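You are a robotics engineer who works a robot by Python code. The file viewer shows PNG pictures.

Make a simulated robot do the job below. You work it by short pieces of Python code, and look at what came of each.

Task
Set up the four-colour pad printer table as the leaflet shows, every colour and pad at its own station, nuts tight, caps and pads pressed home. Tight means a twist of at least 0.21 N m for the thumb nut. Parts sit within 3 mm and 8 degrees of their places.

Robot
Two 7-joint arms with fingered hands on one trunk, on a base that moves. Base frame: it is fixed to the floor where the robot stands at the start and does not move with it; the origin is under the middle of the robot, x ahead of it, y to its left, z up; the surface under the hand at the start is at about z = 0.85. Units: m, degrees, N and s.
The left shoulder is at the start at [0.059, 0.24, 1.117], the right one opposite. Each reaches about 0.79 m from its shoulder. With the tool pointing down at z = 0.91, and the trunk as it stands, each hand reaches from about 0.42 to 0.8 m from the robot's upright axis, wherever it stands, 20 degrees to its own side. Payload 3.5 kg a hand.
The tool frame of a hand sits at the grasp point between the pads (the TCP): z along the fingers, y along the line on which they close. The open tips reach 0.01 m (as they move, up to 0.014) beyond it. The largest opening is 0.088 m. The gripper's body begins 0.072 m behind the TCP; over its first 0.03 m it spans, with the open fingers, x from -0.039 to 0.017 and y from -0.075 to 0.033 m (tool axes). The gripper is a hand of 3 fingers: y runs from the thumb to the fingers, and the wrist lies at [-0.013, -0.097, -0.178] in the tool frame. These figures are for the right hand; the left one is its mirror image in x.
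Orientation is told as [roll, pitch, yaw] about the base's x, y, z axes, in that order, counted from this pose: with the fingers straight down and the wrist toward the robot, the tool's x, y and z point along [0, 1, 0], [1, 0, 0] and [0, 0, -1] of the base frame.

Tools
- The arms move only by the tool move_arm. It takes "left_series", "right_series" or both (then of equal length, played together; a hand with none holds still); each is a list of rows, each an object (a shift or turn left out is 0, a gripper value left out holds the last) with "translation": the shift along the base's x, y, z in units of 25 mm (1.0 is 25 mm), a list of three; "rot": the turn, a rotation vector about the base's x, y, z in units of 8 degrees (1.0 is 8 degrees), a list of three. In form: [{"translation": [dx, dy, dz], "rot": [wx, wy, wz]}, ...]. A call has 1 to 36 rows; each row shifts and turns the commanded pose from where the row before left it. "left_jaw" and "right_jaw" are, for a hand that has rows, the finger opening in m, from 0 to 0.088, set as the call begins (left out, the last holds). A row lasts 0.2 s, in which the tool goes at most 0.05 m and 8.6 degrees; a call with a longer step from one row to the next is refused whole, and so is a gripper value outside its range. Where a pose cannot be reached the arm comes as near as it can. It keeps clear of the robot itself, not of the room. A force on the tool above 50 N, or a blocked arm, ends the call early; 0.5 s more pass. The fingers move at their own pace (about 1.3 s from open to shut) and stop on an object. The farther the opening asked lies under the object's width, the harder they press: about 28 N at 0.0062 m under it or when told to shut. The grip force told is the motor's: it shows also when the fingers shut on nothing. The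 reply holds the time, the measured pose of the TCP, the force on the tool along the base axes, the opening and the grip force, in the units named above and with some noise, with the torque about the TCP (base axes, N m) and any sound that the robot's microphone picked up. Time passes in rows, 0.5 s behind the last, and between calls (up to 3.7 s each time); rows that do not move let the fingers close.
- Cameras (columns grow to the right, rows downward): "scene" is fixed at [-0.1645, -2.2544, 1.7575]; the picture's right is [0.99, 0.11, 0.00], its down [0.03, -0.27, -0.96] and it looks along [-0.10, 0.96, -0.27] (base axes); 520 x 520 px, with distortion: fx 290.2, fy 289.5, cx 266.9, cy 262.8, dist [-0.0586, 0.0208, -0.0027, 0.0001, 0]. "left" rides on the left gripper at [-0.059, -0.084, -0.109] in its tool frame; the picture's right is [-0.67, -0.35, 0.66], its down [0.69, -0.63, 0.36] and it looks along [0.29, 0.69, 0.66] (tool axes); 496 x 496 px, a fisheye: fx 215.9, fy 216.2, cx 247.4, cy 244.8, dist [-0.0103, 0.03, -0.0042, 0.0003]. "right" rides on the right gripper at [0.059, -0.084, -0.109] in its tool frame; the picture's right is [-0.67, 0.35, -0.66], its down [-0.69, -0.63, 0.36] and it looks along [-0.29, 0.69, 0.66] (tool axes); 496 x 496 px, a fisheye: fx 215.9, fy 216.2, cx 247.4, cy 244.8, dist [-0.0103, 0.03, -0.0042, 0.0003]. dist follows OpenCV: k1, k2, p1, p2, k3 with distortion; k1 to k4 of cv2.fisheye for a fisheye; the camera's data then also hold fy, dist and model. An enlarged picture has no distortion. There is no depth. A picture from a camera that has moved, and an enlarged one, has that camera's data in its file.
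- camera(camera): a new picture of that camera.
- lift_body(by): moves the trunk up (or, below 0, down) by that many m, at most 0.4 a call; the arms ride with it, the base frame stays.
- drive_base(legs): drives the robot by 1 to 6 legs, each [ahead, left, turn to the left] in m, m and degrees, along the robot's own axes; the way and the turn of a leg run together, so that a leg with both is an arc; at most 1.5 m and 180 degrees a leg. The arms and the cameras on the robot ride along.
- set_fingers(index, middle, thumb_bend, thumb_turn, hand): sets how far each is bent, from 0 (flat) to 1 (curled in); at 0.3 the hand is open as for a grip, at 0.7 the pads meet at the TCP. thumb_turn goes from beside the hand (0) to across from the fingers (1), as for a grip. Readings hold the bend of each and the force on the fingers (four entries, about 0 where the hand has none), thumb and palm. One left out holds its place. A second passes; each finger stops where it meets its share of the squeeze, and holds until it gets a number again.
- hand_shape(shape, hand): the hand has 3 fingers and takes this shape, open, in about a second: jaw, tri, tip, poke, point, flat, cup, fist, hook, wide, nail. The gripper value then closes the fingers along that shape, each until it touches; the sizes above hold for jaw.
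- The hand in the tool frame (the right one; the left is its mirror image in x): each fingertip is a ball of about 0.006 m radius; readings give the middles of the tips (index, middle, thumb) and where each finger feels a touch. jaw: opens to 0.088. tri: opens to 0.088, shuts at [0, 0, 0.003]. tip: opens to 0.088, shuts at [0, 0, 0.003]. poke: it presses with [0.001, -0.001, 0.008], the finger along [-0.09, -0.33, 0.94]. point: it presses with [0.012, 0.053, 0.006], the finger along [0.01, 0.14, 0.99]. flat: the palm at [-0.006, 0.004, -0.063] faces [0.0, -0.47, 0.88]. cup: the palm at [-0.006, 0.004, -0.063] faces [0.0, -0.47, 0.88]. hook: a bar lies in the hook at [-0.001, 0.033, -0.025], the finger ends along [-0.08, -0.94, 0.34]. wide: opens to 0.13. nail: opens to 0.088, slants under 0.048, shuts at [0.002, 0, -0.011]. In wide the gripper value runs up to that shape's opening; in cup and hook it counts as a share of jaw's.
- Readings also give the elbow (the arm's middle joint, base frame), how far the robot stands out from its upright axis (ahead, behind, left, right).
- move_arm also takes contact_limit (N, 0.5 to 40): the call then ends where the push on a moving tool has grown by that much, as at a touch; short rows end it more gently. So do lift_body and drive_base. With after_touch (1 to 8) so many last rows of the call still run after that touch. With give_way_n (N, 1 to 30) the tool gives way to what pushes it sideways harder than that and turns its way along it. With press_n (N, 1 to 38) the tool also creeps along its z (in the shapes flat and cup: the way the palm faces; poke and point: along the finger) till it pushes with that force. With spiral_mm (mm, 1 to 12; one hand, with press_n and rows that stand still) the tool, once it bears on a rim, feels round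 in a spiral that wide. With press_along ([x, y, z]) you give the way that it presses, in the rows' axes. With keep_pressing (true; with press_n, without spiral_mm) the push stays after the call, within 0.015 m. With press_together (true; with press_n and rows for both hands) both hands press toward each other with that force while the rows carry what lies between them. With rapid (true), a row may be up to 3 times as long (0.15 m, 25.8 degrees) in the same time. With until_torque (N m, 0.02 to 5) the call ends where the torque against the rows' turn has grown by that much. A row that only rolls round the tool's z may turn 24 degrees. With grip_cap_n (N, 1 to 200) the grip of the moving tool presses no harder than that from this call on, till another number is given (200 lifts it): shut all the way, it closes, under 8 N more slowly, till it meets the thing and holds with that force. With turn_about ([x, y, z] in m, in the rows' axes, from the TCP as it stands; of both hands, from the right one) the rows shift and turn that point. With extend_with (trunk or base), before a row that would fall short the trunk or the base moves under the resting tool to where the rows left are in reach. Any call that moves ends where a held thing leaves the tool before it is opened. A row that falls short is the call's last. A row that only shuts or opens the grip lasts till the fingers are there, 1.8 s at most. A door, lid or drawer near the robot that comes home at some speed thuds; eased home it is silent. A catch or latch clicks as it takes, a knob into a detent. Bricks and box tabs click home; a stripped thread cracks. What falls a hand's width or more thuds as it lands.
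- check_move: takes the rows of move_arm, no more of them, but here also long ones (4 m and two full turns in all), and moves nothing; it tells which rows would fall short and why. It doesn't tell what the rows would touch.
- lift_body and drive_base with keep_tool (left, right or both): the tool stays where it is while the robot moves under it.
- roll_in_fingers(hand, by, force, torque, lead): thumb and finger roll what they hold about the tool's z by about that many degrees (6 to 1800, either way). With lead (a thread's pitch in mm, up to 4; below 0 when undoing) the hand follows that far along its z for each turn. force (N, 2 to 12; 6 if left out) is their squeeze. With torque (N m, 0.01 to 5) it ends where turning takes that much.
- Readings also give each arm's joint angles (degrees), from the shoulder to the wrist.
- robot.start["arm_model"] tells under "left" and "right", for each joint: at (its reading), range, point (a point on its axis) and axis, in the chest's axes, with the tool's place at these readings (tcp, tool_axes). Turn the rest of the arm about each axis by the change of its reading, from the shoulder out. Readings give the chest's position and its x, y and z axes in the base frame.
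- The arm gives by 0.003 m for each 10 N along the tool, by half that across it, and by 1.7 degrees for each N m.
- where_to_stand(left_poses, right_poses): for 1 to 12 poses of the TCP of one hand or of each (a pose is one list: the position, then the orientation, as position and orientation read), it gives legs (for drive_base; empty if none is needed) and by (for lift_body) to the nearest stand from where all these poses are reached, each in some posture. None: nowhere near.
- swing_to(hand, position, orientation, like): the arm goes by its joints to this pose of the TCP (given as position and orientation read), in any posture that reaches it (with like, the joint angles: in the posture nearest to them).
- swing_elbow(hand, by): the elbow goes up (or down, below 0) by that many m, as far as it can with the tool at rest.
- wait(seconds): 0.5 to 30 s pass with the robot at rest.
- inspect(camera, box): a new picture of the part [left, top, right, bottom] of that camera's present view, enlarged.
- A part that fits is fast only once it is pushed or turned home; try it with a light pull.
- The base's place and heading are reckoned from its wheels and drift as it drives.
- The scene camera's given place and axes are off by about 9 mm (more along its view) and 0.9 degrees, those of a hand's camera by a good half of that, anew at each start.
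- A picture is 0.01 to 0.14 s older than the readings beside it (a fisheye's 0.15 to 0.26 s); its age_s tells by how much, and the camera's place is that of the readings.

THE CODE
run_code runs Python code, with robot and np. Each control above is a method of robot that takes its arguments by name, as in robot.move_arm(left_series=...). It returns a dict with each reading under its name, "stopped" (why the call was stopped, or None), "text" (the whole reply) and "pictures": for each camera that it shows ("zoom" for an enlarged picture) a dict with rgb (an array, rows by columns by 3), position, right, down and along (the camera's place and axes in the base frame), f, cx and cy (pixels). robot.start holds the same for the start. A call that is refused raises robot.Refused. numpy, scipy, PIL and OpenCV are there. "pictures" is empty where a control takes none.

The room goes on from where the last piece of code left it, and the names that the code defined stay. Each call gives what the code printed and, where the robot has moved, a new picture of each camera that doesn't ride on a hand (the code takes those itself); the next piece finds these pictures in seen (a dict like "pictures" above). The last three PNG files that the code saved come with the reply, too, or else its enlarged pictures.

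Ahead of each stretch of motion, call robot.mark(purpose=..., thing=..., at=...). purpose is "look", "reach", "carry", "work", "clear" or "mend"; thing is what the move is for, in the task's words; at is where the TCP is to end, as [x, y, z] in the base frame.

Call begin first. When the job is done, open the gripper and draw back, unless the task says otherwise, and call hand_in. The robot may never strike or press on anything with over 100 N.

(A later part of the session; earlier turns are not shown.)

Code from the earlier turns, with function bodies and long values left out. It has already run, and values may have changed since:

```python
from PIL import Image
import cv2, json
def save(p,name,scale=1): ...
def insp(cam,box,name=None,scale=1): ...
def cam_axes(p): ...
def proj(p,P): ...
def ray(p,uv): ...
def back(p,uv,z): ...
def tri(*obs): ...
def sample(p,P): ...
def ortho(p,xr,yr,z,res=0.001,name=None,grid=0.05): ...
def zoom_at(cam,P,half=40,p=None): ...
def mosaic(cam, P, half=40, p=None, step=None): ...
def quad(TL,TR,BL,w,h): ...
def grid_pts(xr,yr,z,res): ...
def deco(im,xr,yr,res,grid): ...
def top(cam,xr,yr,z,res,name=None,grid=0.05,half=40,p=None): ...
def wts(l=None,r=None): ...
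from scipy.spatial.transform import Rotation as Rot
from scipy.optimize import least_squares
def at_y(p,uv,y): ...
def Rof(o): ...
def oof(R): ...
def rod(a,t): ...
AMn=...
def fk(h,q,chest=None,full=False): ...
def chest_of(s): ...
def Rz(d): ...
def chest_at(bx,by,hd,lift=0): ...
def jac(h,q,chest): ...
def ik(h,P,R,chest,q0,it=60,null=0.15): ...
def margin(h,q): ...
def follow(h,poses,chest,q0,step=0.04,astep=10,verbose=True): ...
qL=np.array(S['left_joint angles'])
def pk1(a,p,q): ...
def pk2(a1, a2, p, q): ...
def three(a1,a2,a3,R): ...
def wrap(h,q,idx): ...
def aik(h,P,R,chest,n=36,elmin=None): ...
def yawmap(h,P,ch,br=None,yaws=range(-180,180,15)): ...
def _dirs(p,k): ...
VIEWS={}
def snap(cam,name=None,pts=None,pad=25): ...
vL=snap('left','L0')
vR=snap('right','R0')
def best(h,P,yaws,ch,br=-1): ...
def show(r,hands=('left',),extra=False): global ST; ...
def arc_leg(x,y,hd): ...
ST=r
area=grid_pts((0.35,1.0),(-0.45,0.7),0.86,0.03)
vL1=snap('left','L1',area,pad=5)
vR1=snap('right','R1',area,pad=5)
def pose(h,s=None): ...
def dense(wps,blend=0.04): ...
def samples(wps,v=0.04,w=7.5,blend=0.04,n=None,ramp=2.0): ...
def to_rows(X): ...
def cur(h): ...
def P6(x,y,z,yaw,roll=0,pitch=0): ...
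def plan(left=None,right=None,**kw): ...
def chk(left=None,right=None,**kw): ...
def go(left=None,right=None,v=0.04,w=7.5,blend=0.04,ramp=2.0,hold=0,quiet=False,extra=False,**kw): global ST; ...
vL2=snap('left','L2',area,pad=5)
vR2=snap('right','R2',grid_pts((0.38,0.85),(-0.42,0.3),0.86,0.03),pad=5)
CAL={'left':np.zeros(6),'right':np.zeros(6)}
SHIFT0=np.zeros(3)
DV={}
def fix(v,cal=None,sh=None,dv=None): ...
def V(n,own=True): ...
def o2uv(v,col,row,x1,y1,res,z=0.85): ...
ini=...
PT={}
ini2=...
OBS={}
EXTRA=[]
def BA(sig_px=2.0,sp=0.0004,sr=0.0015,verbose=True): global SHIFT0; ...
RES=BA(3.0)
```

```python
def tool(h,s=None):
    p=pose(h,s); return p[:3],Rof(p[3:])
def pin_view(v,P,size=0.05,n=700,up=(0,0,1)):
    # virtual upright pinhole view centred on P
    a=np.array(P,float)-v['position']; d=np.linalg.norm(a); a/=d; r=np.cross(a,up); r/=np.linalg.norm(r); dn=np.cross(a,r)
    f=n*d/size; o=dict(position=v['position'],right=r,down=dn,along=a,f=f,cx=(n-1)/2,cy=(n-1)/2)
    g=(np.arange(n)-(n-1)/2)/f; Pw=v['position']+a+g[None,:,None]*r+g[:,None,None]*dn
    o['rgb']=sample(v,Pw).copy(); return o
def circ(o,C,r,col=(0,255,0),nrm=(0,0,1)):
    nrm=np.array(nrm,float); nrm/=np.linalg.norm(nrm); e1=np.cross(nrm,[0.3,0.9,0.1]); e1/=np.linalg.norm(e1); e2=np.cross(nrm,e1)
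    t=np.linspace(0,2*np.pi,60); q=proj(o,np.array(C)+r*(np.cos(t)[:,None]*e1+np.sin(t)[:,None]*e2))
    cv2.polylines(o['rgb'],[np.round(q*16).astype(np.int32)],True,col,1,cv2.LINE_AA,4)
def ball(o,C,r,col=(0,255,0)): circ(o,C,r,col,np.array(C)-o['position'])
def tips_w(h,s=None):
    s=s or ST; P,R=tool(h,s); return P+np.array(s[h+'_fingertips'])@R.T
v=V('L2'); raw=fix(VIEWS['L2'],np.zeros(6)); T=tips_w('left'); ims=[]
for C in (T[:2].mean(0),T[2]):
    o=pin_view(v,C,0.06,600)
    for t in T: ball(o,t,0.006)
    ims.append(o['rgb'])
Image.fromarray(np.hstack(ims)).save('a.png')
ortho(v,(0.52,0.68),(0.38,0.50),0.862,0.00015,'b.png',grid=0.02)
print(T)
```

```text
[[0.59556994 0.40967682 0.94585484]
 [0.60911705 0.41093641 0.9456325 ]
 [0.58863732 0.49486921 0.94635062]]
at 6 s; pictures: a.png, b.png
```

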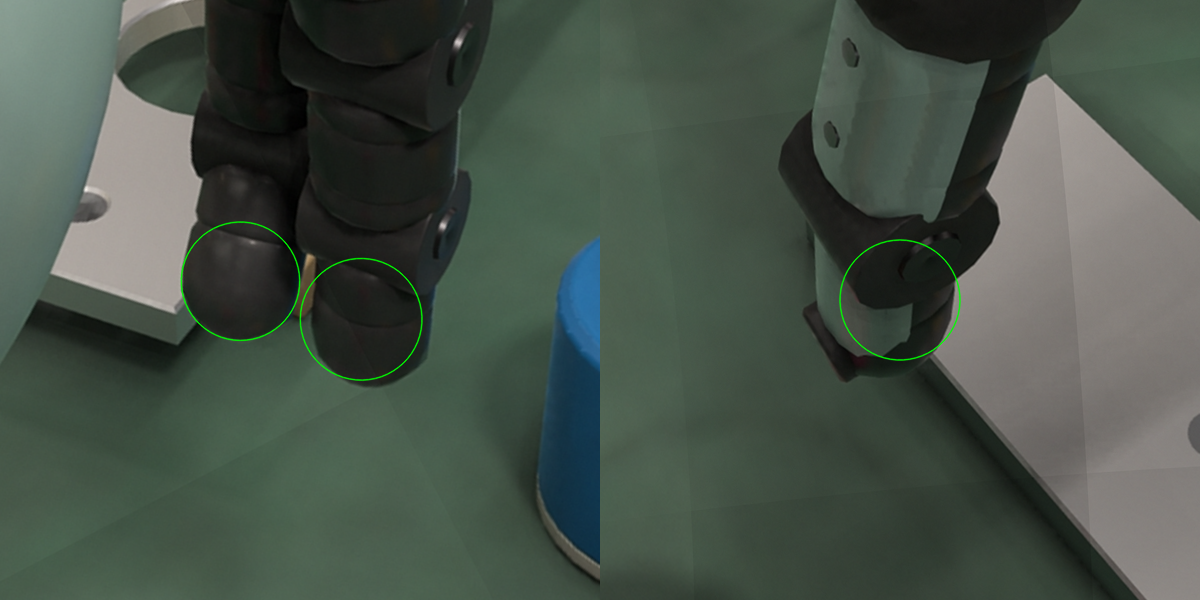

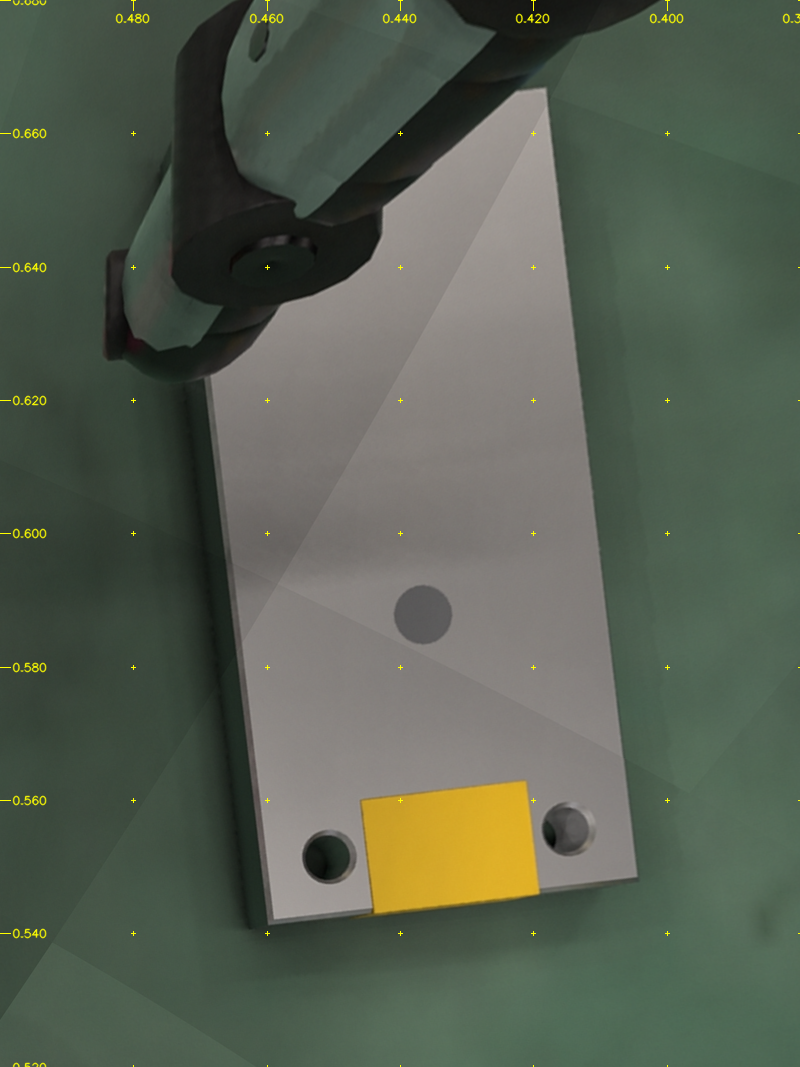

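```python
robot.mark(purpose='reach',thing='yellow plate',at=[0.604,0.4387,0.862])
r=go([P6(0.604,0.4387,0.90,-83.35),P6(0.604,0.4387,0.872,-83.35)],v=0.03,blend=0.02)
r=go([P6(0.604,0.4387,0.855,-83.35)],v=0.002,ramp=0.5,contact_limit=3,extra=True)
```

```text
t=7.7 stopped=None
 left pos [0.6041, 0.4367, 0.8741] ori [0.0, 0.0, -83.4] F [0.8, -0.6, -0.6] T [-0.02, 0.02, 0.01] w 0.0733 grip 0.1 elbow [0.34, 0.49, 0.96] q [-34, 36, 72, 102, 147, -134, -25]
 base [0.1167, 0.1081, -46.1] chest [0.1356, 0.0872, 1.1215]
 left joints allow a turn about the tool's z of: [190.0, -140.0]
t=10.3 stopped=stopped in row 11 (left hand): the force on the tool changed by as much as was asked; the commanded pose now lies on the row's line, as far along as the tool got
 left pos [0.605, 0.4379, 0.8607] ori [0.1, -0.1, -83.4] F [0.1, -0.5, 1.5] T [-0.05, 0.0, 0.0] w 0.0728 grip 0.0 elbow [0.34, 0.48, 0.95] q [-32, 34, 72, 100, 145, -135, -26]
   tips [[-0.0043, 0.0422, 0.0038], [0.0093, 0.0426, 0.004], [-0.0008, -0.0432, 0.003]] ff [0.0, 1.3, 0.0, 0.0, 0.0, 0.1]
 base [0.1167, 0.1081, -46.1] chest [0.1355, 0.0871, 1.1215]
 left_touch: [None, [0.0085, 0.0423, 0.0093], None]
 left joints allow a turn about the tool's z of: [190.0, -290.0]
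 stopped in row 11 (left hand): the force on the tool changed by as much as was asked; the commanded pose now lies on the row's line, as far along as the tool got
at 10 s; pictures: scene
```

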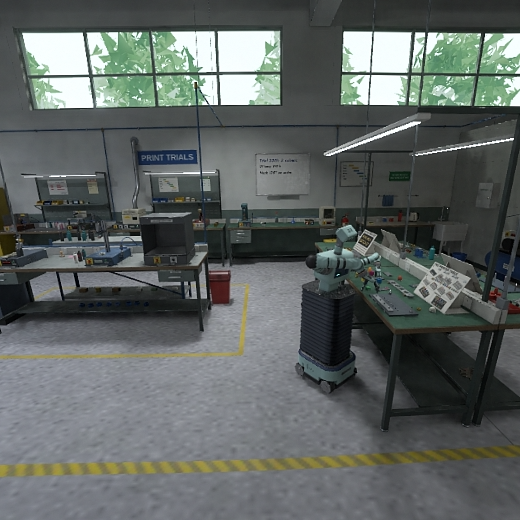

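```python
def rows(h,L,**kw):
    global ST
    R=[{'translation':(np.array(x[:3],float)/0.025).tolist(),'rot':(np.array(x[3:6] if len(x)>3 else [0,0,0],float)/8).tolist()} for x in L]
    ex=kw.pop('extra',True); q=kw.pop('quiet',False)
    r=robot.move_arm(**{h+'_series':R},**kw); ST=r
    if not q: show(r,(h,),ex)
    return r
r=rows('left',[[0,0,0.001],[0,0,0],[0,0,0],[0,0,0]],left_jaw=0.046)
def near(h='left',dx=0.08,z=None):
    P,R=tool(h); g=np.linspace(-dx,dx,7); return np.array([[P[0]+a,P[1]+b,P[2]-0.005 if z is None else z] for a in g for b in g])
v=snap('left','L3',near(dx=0.06),pad=5); v=V('L3')
Image.fromarray(pin_view(v,tool('left')[0]+np.array([-0.01,0,0]),0.15,900)['rgb']).save('a.png')
```

```text
t=11.5 stopped=None
 left pos [0.6049, 0.4375, 0.8602] ori [0.0, 0.0, -83.4] F [-0.5, 0.6, 0.1] T [-0.02, -0.02, 0.01] w 0.0479 grip 24.6 elbow [0.34, 0.49, 0.95] q [-33, 35, 72, 101, 145, -135, -26]
   tips [[-0.0049, 0.0331, 0.0043], [0.0087, 0.0315, 0.0025], [0.0004, -0.0298, 0.0035]] ff [16.6, 9.2, 0.1, 0.0, 26.1, 0.0]
 base [0.1166, 0.1082, -46.1] chest [0.1355, 0.0875, 1.1215]
 left_mean force: [0.05, 0.25, 0.22]
 left_touch: [[-0.0049, 0.0285, 0.0047], [0.0083, 0.0292, 0.0024], [-0.0003, -0.027, 0.0035]]
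 right_mean force: [0.19, -0.04, 0.12]
 left joints allow a turn about the tool's z of: [190.0, -290.0]
at 11 s; pictures: scene, a.png
```

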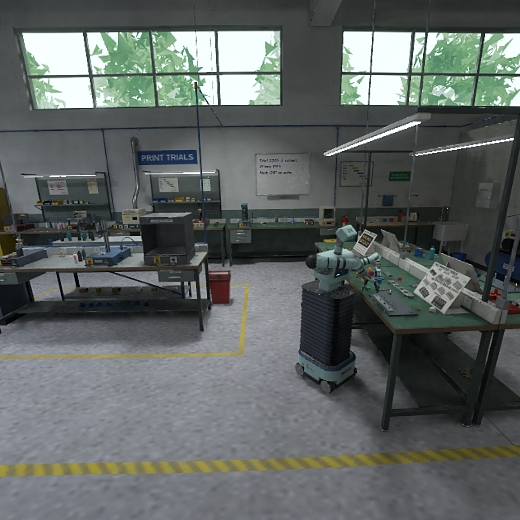

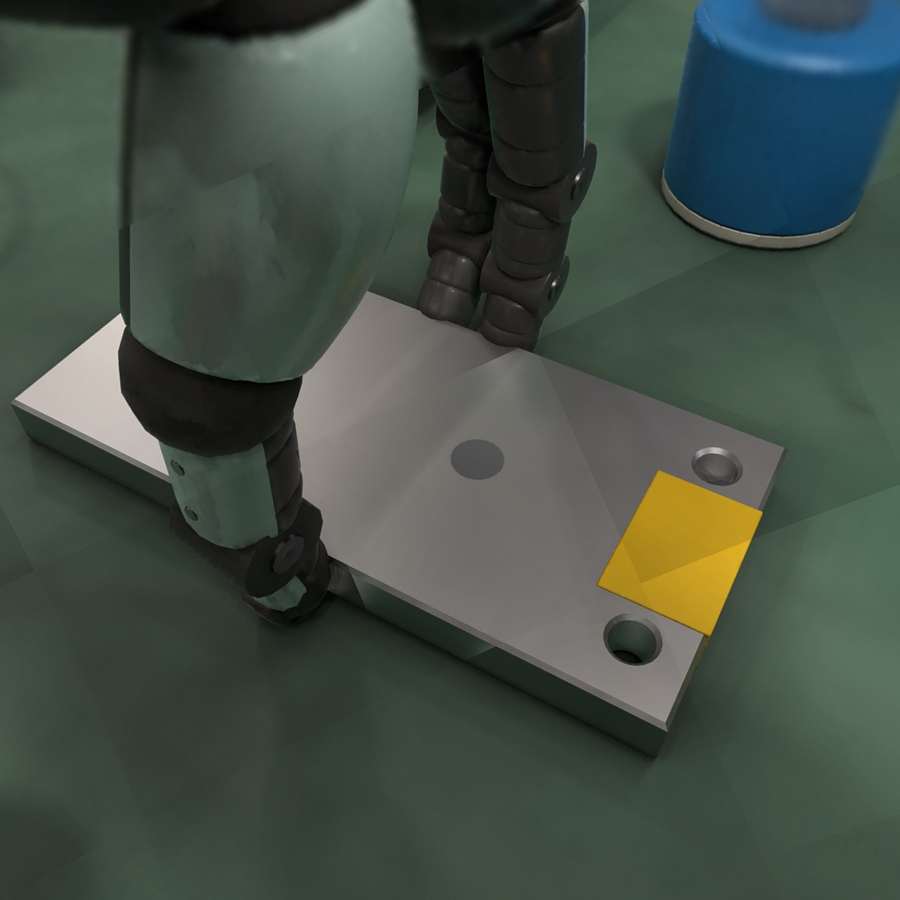

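```python
def sim(h,wps,q0=None,chest=None,null=0.0,W=None,start=None,sub=2):
    q=np.array(ST[h+'_joint angles'] if q0 is None else q0,float); chest=chest or chest_of(ST)
    rg=AMn[h]['rng']; mid=rg.mean(1); hw=(rg[:,1]-rg[:,0])/2; Wm=np.ones(7) if W is None else np.array(W,float)
    X=samples([cur(h) if start is None else start]+list(wps),v=0.02,w=4); out=[]
    for x in X[1:]:
        for k in range(sub+1):
            p,RT,J,pts=jac(h,q,chest); e=np.r_[x[:3]-p,Rot.from_matrix(Rof(x[3:])@RT.T).as_rotvec()]
            Jw=J/Wm; Ji=Jw.T@np.linalg.inv(Jw@Jw.T+1e-5*np.eye(6))/Wm[:,None]
            g=-((q-mid)/hw)**9*null
            q=np.clip(q+np.degrees(Ji@e+(np.eye(7)-Ji@J)@g),rg[:,0],rg[:,1])
        p,RT,J,pts=jac(h,q,chest); out.append((x,q.copy(),pts,np.linalg.norm(x[:3]-p)))
    return out
ch=chest_of(ST)
for nl in (0,0.01,0.03):
    o=sim('left',[P6(0.598,0.449,0.95,-83)],qL,ch,nl,start=P6(0.6924,0.1106,1.1248,-46.1)); print(nl,o[-1][1].round(0),o[-1][2][3].round(2))
    o=sim('left',[P6(0.604,0.4387,0.861,-83)],[-45,42,79,102,159,-134,-21],ch,nl,start=P6(0.5947,0.452,0.95,-83)); print('  ',o[-1][1].round(0),o[-1][2][3].round(2))
for lift in (0,0.06):
  c2=(ch[0]+[0,0,lift],ch[1])
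  o=sim('left',[P6(0.604,0.4387,0.95,-83),P6(0.568,-0.056,0.95,-83),P6(0.568,-0.056,0.872,-83)],chest=c2,null=0.01,start=cur('left')+[0,0,lift,0,0,0])
  for x,q,pts,e in o[::4]+[o[-1]]: print(x[:3].round(2),q.round(0),pts[3].round(2),round(e,3))
```

```text
0 [ -35.   41.   82.  102.  164. -151.   -5.] [0.35 0.5  0.99]
   [ -32.   34.   72.  100.  145. -136.  -25.] [0.34 0.48 0.95]
0.01 [ -36.   42.   82.  102.  164. -149.   -7.] [0.35 0.5  0.99]
   [ -33.   35.   71.  100.  144. -134.  -27.] [0.34 0.48 0.95]
0.03 [ -39.   42.   81.  101.  161. -142.  -13.] [0.34 0.51 1.  ]
   [ -34.   35.   70.  100.  143. -131.  -28.] [0.33 0.49 0.96]
[0.6  0.44 0.87] [ -33.   35.   71.  101.  145. -134.  -26.] [0.34 0.49 0.96] 0.0
[0.6  0.43 0.94] [ -42.   42.   76.  104.  154. -130.  -21.] [0.34 0.51 1.01] 0.0
[0.6  0.35 0.95] [ -39.   43.   73.  118.  149. -122.  -11.] [0.35 0.51 1.  ] 0.0
[0.59 0.28 0.95] [ -34.   45.   67.  130.  141. -113.   -1.] [0.38 0.5  0.99] 0.0
[0.59 0.2  0.95] [ -26.   52.   56.  137.  130. -106.   11.] [0.43 0.48 0.98] 0.0
[0.58 0.12 0.95] [-14.  61.  40. 141. 118. -98.  23.] [0.49 0.45 1.  ] 0.0
[0.57 0.04 0.95] [  6.  71.  17. 140. 106. -90.  36.] [0.56 0.4  1.02] 0.0
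[ 0.57 -0.04  0.95] [ 31.  69. -10. 134.  98. -91.  47.] [0.61 0.33 1.02] 0.0
[ 0.57 -0.06  0.88] [ 26.  59. -16. 131.  83. -88.  41.] [0.59 0.32 0.97] 0.0
[ 0.57 -0.06  0.87] [ 26.  59. -17. 130.  82. -87.  41.] [0.58 0.32 0.97] 0.0
[0.6  0.44 0.93] [ -33.   35.   71.  101.  145. -134.  -26.] [0.34 0.49 1.02] 0.0
[0.6  0.38 0.95] [ -34.   35.   70.  112.  144. -128.  -18.] [0.34 0.49 1.02] 0.0
[0.59 0.31 0.95] [ -29.   35.   63.  125.  136. -122.   -9.] [0.35 0.47 1.  ] 0.0
[0.59 0.23 0.95] [ -23.   36.   54.  134.  127. -117.    2.] [0.38 0.46 0.98] 0.0
[0.58 0.15 0.95] [ -14.   40.   40.  139.  116. -113.   14.] [0.42 0.43 0.97] 0.0
[0.58 0.08 0.95] [  -1.   43.   24.  140.  105. -111.   27.] [0.48 0.39 0.96] 0.0
[ 0.57 -0.    0.95] [  14.   43.    7.  136.   95. -112.   37.] [0.52 0.32 0.96] 0.0
[ 0.57 -0.06  0.91] [  19.   35.   -3.  129.   82. -109.   33.] [0.51 0.28 0.93] 0.0
[ 0.57 -0.06  0.87] [  15.   30.   -4.  125.   74. -104.   25.] [0.48 0.28 0.92] 0.0
at 11 s; pictures: none, as the robot has not moved
```

```python
o=pin_view(V('L3'),tool('left')[0]+np.array([-0.01,0,0]),0.15,900)
A=back(o,(666,729),0.8612); rr=ray(o,(657,757)); t=((A-o['position'])[:2]@rr[:2])/(rr[:2]@rr[:2]); print('side height',A[2]-(o['position']+t*rr)[2])
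ZB=0.8512
EXTRA=[lambda cal,X:np.array([(X[k][2]-(ZB+0.008))/0.0005 for k in('Ydot','Yh1','Yh2','Mh1','Mh2','Mdot','Bh1','Bh2')])]
OBS.pop(('L2','stL'),None)
RES=BA(2.0)
for k in PT: print(k,PT[k].round(4))
a=ortho(V('L3'),(0.53,0.68),(0.39,0.49),ZB+0.008,0.00015,'a.png',grid=0.02)
ims=[ortho(V(n),(0.49,0.56),(-0.33,-0.02),PT['p4'][2],0.0002,grid=0.02) for n in('L1','R1','R2')]
Image.fromarray(np.vstack(ims)).save('b.png')
```

```text
side height 0.008631017916316153
left [ 0.4  0.5 -2.8] [ 0.22  0.12 -0.49] sd [1.  1.7 1.5] [0.14 0.14 0.12]
right [-9.3 -1.4  2.2] [0.06 0.16 0.11] sd [1.9 1.8 1.9] [0.16 0.14 0.14]
shift0 [-1.08  6.56 -1.31]
L0 15 med px 0.8 [ 0.   0.2 -0.2] [-0.    0.02  0.05]
L1 16 med px 0.9 [-0.1 -0.2  0.1] [ 0.   -0.03 -0.06]
L2 10 med px 0.5 [ 0.1 -0.   0.1] [ 0.01  0.   -0.01]
R0 19 med px 0.7 [ 0.2 -0.2  0.1] [0.03 0.08 0.03]
R1 11 med px 0.8 [-0.4  0.1  0. ] [-0.05 -0.11 -0.02]
R2 10 med px 0.8 [ 0.1  0.1 -0.1] [ 0.02  0.04 -0.  ]
Ydot [0.5877 0.4371 0.8593]
Yh1 [0.5514 0.4514 0.8591]
Yh2 [0.5558 0.4153 0.8591]
Mh1 [0.6059 0.1847 0.8592]
Mh2 [0.6182 0.1507 0.8593]
Mdot [0.58   0.1556 0.8591]
Bh1 [0.8474 0.2549 0.8592]
Bh2 [0.8552 0.2199 0.8592]
barL [0.6981 0.334  0.8689]
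barR [ 0.7375 -0.0045  0.8686]
nut1 [0.418  0.4827 0.8647]
nB [0.5869 0.3249 0.9002]
nY [0.4643 0.3781 0.9011]
nM [0.5787 0.5515 0.9008]
nut2 [ 0.7095 -0.2592  0.8636]
stL [0.5847 0.0035 0.9077]
stR [ 0.6232 -0.3356  0.908 ]
p3 [ 0.5204 -0.1198  0.8721]
p4 [ 0.524  -0.1553  0.8723]
p8 [ 0.5412 -0.3072  0.873 ]
peg2 [ 0.4644 -0.144   0.8864]
peg4 [ 0.4821 -0.2957  0.8866]
cBR [ 0.6677 -0.3549  0.8655]
at 11 s; pictures: a.png, b.png
```

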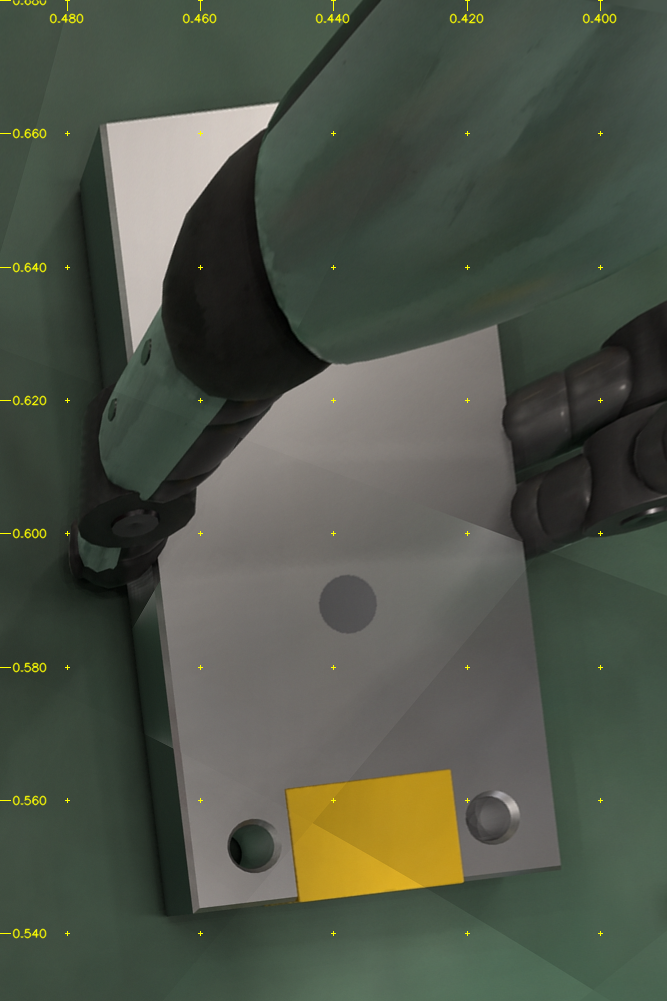

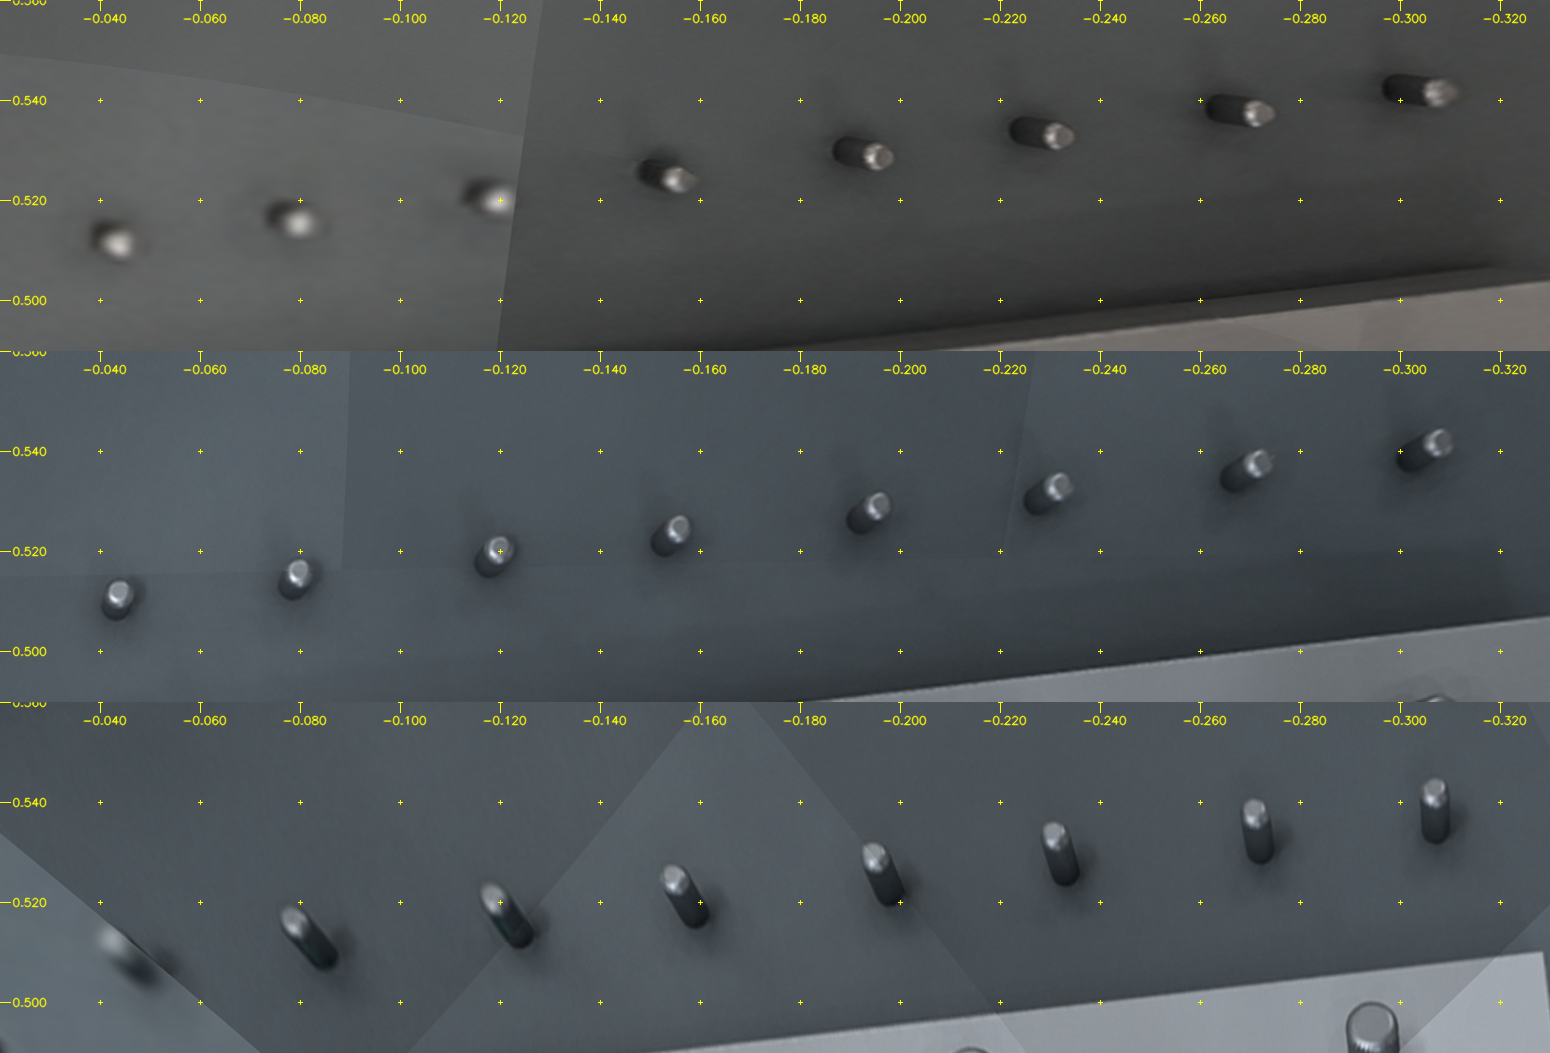

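```python
robot.mark(purpose='carry',thing='yellow plate',at=[0.5632,-0.0585,0.8745])
c=cur('left'); r=go([P6(c[0],c[1],0.88,c[5])],v=0.01,extra=True)
v=snap('left','L4',near(dx=0.06),pad=5); v=V('L4'); P,R=tool('left')
ortho(v,(0.53,0.68),(0.39,0.49),P[2]-0.001,0.00015,'a.png',grid=0.02)
```

```text
t=12.8 stopped=stopped in row 4 (left hand): the held thing left the tool; the commanded pose is now the measured one
 left pos [0.607, 0.4377, 0.8774] ori [0.0, 0.1, -83.4] F [0.1, -0.9, 0.9] T [0.03, 0.02, -0.03] w 0.0456 grip 0.0 elbow [0.34, 0.49, 0.97] q [-35, 36, 72, 101, 147, -133, -25]
   tips [[-0.0059, 0.0294, 0.0025], [0.0086, 0.0294, 0.0024], [0.0004, -0.0298, 0.0035]] ff [0.0, 0.0, 0.0, 0.0, 0.0, 0.0]
 base [0.1167, 0.1081, -46.1] chest [0.1358, 0.0873, 1.1215]
 left joints allow a turn about the tool's z of: [190.0, -140.0]
 stopped in row 4 (left hand): the held thing left the tool; the commanded pose is now the measured one
at 13 s; pictures: scene, a.png
```

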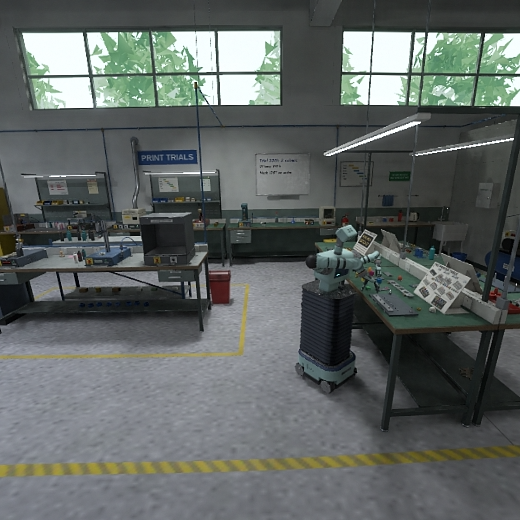

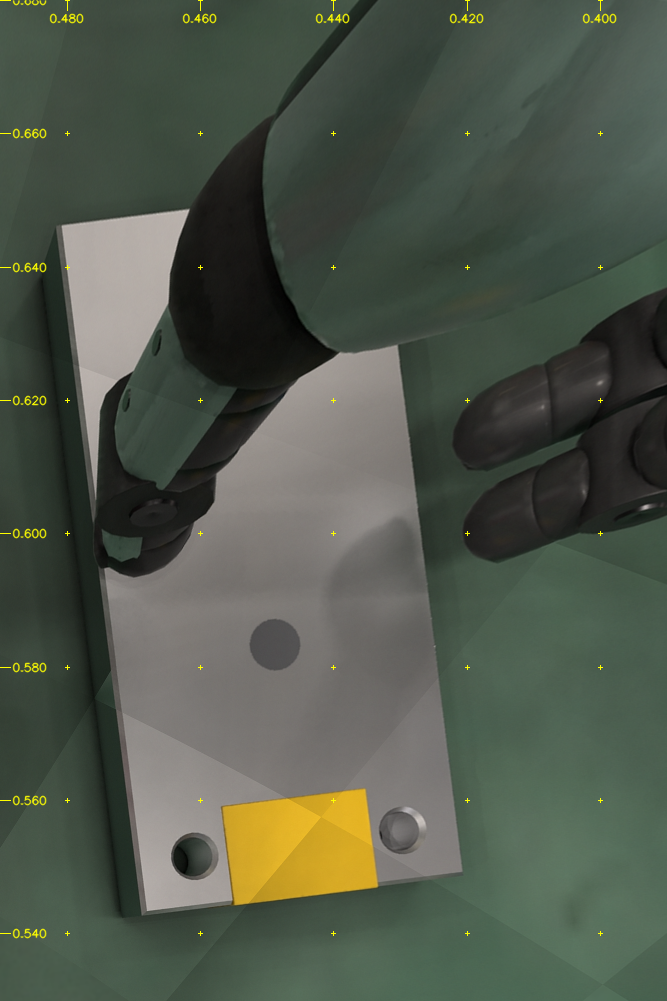

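```python
s3={'left_position':[0.6049,0.4375,0.8602],'left_orientation':[0,0,-83.4],'left_fingertips':[[-0.0049,0.0331,0.0043],[0.0087,0.0315,0.0025],[0.0004,-0.0298,0.0035]]}
ims=[]
for n,s in(('L3',s3),('L4',ST)):
    T=tips_w('left',s); row=[]
    for C in (T[:2].mean(0),T[2]):
        o=pin_view(V(n),C+[0,0,0.004],0.045,600); o['rgb']=(255*(o['rgb']/255.)**0.6).astype(np.uint8)
        for t in T: ball(o,t,0.006)
        row.append(o['rgb'])
    ims.append(np.hstack(row))
Image.fromarray(np.vstack(ims)).save('a.png')
print(ST['left_bend'],ST['text'])
```

```text
[0.49, 0.49, 0.49, 1.0] time_s: 12.8
left_position: [0.607, 0.4377, 0.8774]
left_orientation: [0.0, 0.1, -83.4]
left_contact_force: [0.1, -0.9, 0.9]
left_wrist_torque: [0.03, 0.02, -0.03]
left_width: 0.0456
left_finger_force: 0.0
left_shape: jaw
left_bend: [0.49, 0.49, 0.49, 1.0]
left_finger forces: [0.0, 0.0, 0.0, 0.0, 0.0, 0.0]
left_fingertips: [[-0.0059, 0.0294, 0.0025], [0.0086, 0.0294, 0.0024], [0.0004, -0.0298, 0.0035]]
left_joint angles: [-34.9, 36.5, 72.2, 101.2, 146.9, -133.3, -25.4]
left_elbow: [0.3379, 0.4901, 0.9656]
right_position: [0.3095, -0.4, 1.053]
right_orientation: [-0.3, 0.0, -12.9]
right_contact_force: [-0.5, -0.6, 0.1]
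right_wrist_torque: [-0.03, -0.04, 0.01]
right_width: 0.0876
right_finger_force: 0.1
right_shape: jaw
right_bend: [0.3, 0.3, 0.3, 0.97]
right_finger forces: [0.0, 0.0, 0.1, 0.0, 0.0, 0.0]
right_fingertips: [[0.0052, 0.0495, 0.0017], [-0.01, 0.0506, 0.0037], [-0.0004, -0.0496, 0.0016]]
right_joint angles: [113.4, 88.6, -91.3, 118.5, -99.5, 59.0, -172.4]
right_elbow: [-0.075, -0.3846, 1.2439]
left joints allow a turn about the tool's z of: [190.0, -140.0]
trunk travel left (down, up): [-0.199, 0.255]
robot x, y, heading: [0.1167, 0.1081, -46.1]
stands out: [0.557, 0.244, 0.703, 0.555]
chest position: [0.1358, 0.0873, 1.1215]
chest axes: [[0.684, -0.7087, -0.173], [0.7194, 0.6946, -0.0008], [0.1207, -0.1239, 0.9849]]
stopped in row 4 (left hand): the held thing left the tool; the commanded pose is now the measured one
at 13 s; pictures: a.png
```

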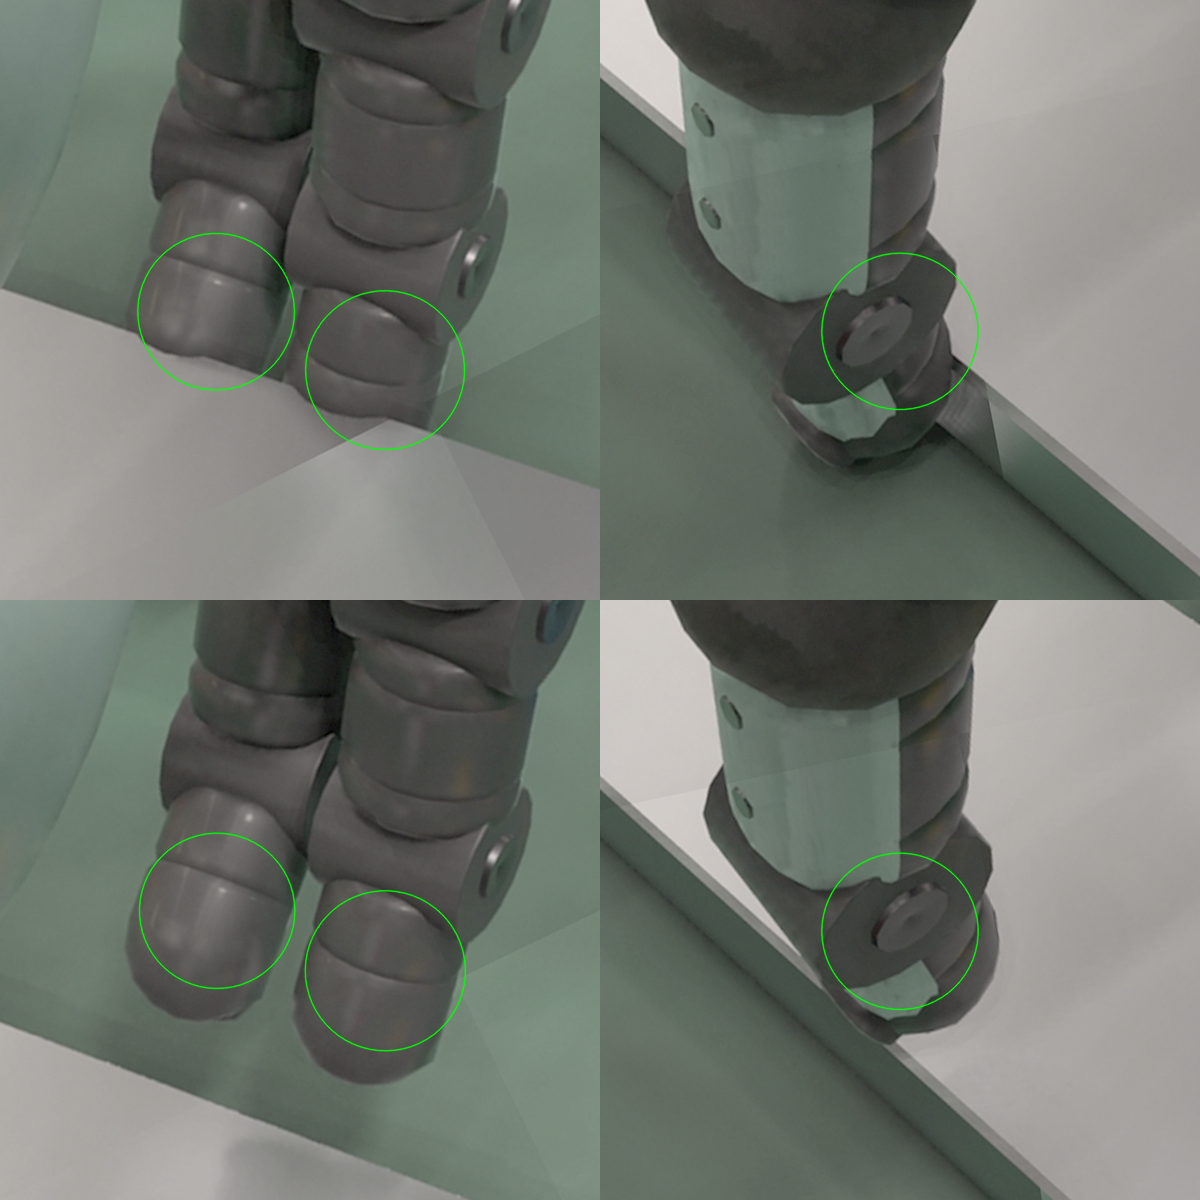

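```python
robot.mark(purpose='mend',thing='yellow plate',at=[0.605,0.4382,0.859])
r=go([P6(0.6055,0.4382,0.875,-83.2)],v=0.002,hold=2,left_jaw=0.066,extra=True)
r=go([P6(0.6055,0.4382,0.864,-83.2)],v=0.006,quiet=True)
r=rows('left',[[0,0,0]]*6,press_n=4)
```

```text
t=13.9 stopped=None
 left pos [0.6043, 0.4391, 0.8746] ori [-0.1, 0.1, -83.3] F [-0.4, 0.4, -0.1] T [-0.02, 0.0, -0.05] w 0.0665 grip 0.1 elbow [0.34, 0.5, 0.97] q [-35, 36, 72, 101, 147, -133, -26]
   tips [[-0.005, 0.0391, 0.0024], [0.0095, 0.039, 0.0027], [0.0, -0.0401, 0.0037]] ff [0.0, 0.0, 0.1, 0.0, 0.1, 0.0]
 base [0.1167, 0.1081, -46.1] chest [0.1356, 0.0872, 1.1215]
 left_mean force: [0.22, 0.12, 0.07]
 right_mean force: [-0.45, 0.29, 0.22]
 left joints allow a turn about the tool's z of: [190.0, -140.0]
t=16.5 stopped=None
 left pos [0.6083, 0.4391, 0.8585] ori [0.0, -0.1, -83.4] F [1.0, -1.2, 3.2] T [-0.13, -0.05, 0.06] w 0.0661 grip 0.1 elbow [0.34, 0.49, 0.95] q [-33, 35, 71, 100, 144, -134, -28]
   tips [[-0.005, 0.0391, 0.0024], [0.0094, 0.0392, 0.0028], [0.0, -0.0401, 0.0037]] ff [0.0, 3.3, 0.0, 0.1, 0.0, 0.0]
 base [0.1167, 0.1081, -46.1] chest [0.1353, 0.087, 1.1216]
 left_mean force: [-0.09, 0.07, 1.05]
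 left_touch: [None, [0.008, 0.0391, 0.0092], None]
 right_mean force: [-0.03, 0.28, -0.08]
 left joints allow a turn about the tool's z of: [190.0, -290.0]
at 16 s; pictures: scene
```

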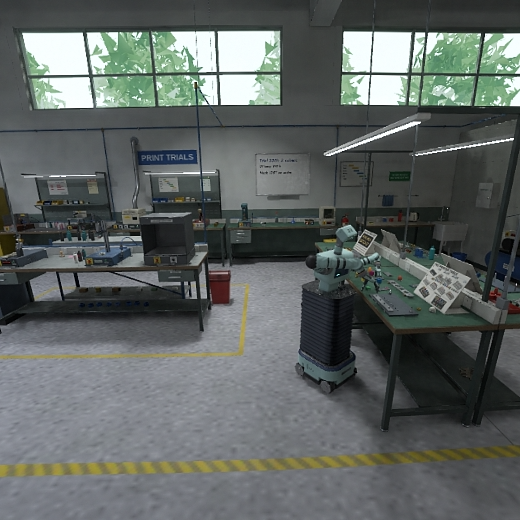

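```python
v=snap('left','L5',near(dx=0.06),pad=5); v=V('L5'); T=tips_w('left'); row=[]
for C in (T[:2].mean(0),T[2]):
    o=pin_view(v,C+[0,0,0.004],0.045,600); o['rgb']=(255*(o['rgb']/255.)**0.6).astype(np.uint8)
    for t in T: ball(o,t,0.006)
    row.append(o['rgb'])
Image.fromarray(np.hstack(row)).save('a.png')
ortho(v,(0.53,0.68),(0.39,0.49),ZB+0.008,0.00015,'b.png',grid=0.02)
print(VIEWS['L5']['raw'], tool('left')[0]+tool('left')[1]@np.array([-0.059,-0.084,-0.109]))
```

```text
{'position': array([0.5387, 0.5162, 0.969 ]), 'right': array([-0.7051,  0.2665, -0.6571]), 'down': array([ 0.6084,  0.7033, -0.3677]), 'along': array([ 0.3642, -0.6591, -0.6581])} [0.54001444 0.51595087 0.96735323]
at 16 s; pictures: a.png, b.png
```

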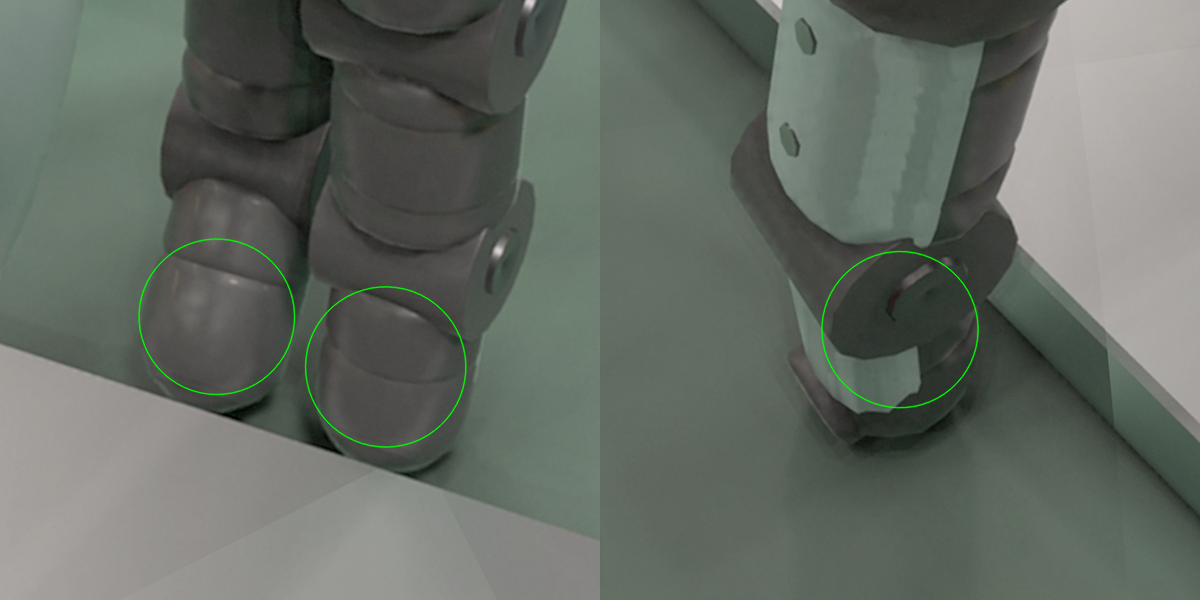

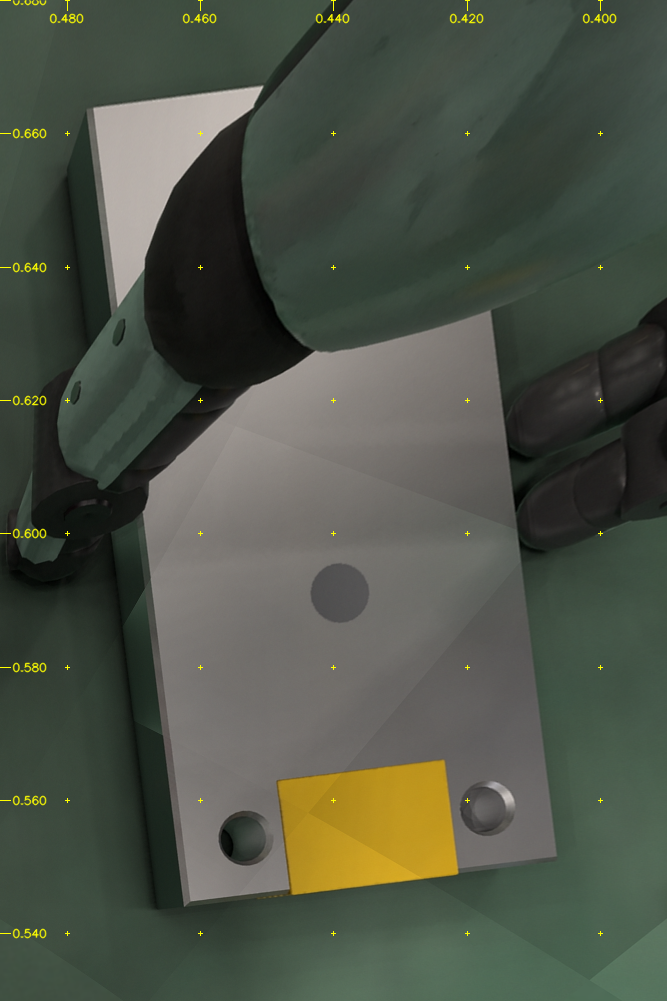

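```python
r=rows('left',[[0,0,0]]*5,press_n=3,left_jaw=0.0,grip_cap_n=10)
print(r['left_bend'])
r=rows('left',[[0,0,0.001]]*2+[[0,0,0.002]]*2+[[0,0,0]]*3)
```

```text
t=18.2 stopped=None
 left pos [0.6088, 0.4387, 0.8587] ori [-0.1, 0.1, -83.4] F [-0.1, -1.4, 2.8] T [-0.09, -0.01, -0.01] w 0.0513 grip 9.8 elbow [0.34, 0.49, 0.95] q [-33, 35, 71, 100, 144, -134, -28]
   tips [[-0.0045, 0.0311, 0.0026], [0.0092, 0.0326, 0.0031], [0.0002, -0.033, 0.0024]] ff [7.0, 5.0, 0.0, 0.0, 9.5, 0.0]
 base [0.1167, 0.1082, -46.1] chest [0.1353, 0.0868, 1.1215]
 left_mean force: [-0.26, -1.09, 2.69]
 left_touch: [[-0.0063, 0.0291, 0.0047], [0.0092, 0.0286, 0.0051], [-0.0001, -0.0288, 0.0035]]
 right_mean force: [-0.05, -0.03, 0.17]
 left joints allow a turn about the tool's z of: [190.0, -290.0]
[0.47, 0.47, 0.47, 0.99]
t=19.7 stopped=None
 left pos [0.6075, 0.4408, 0.8618] ori [-0.1, 0.2, -83.3] F [0.0, -0.3, -5.2] T [-0.05, 0.0, 0.04] w 0.0514 grip 10.2 elbow [0.34, 0.49, 0.95] q [-34, 35, 71, 100, 145, -133, -27]
   tips [[-0.0049, 0.031, 0.0043], [0.0098, 0.0304, 0.0028], [0.0002, -0.033, 0.0024]] ff [5.9, 3.8, 0.0, 0.0, 9.6, 0.2]
 base [0.1166, 0.1081, -46.1] chest [0.1359, 0.0886, 1.1209]
 left_mean force: [0.34, -0.15, -5.12]
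 left_touch: [[-0.0046, 0.0269, 0.0034], [0.0102, 0.0269, 0.0033], [-0.0002, -0.0293, 0.0025]]
 right_mean force: [-0.03, 0.05, -0.08]
 left joints allow a turn about the tool's z of: [190.0, -150.0]
at 20 s; pictures: scene
```

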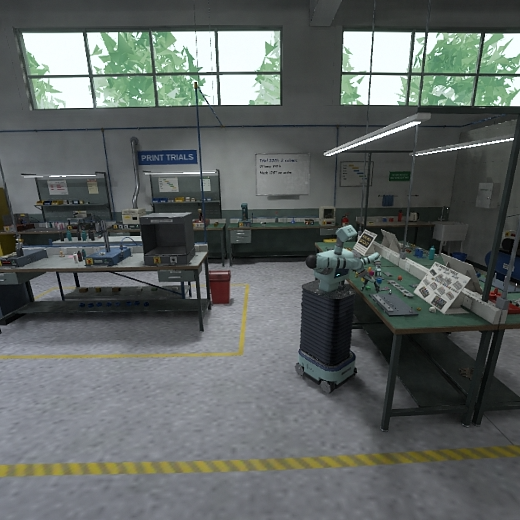

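```python
robot.mark(purpose='carry',thing='yellow plate',at=[0.5632,-0.0585,0.8745])
r=rows('left',[[0,0,0.002]]+[[0,0,0.004]]*2+[[0,0,0.002]]+[[0,0,0]]*2)
v=snap('left','L6',near(dx=0.06),pad=5); v=V('L6'); P,R=tool('left')
o=pin_view(v,P+np.array([-0.01,0,0]),0.15,900); Image.fromarray(o['rgb']).save('a.png')
ortho(v,(0.53,0.68),(0.39,0.49),v['position'][2]-(V('L5')['position'][2]-0.8585),0.00015,'b.png',grid=0.02)
```

```text
t=21.0 stopped=None
 left pos [0.6101, 0.4402, 0.8764] ori [-0.1, 0.2, -83.3] F [-0.8, 0.0, -5.2] T [0.0, 0.03, 0.01] w 0.0514 grip 9.6 elbow [0.34, 0.5, 0.97] q [-35, 37, 72, 101, 147, -132, -26]
   tips [[-0.0049, 0.031, 0.0043], [0.0098, 0.0304, 0.0028], [0.0002, -0.033, 0.0024]] ff [5.8, 3.7, 0.1, 0.1, 9.6, 0.1]
 base [0.1167, 0.1081, -46.1] chest [0.1359, 0.0886, 1.1209]
 left_mean force: [0.21, -0.22, -5.2]
 left_touch: [[-0.0056, 0.026, 0.0034], [0.0096, 0.0274, 0.0037], [0.0002, -0.028, 0.0035]]
 right_mean force: [-0.37, 0.16, 0.22]
 left joints allow a turn about the tool's z of: [190.0, -140.0]
at 21 s; pictures: scene, a.png, b.png
```

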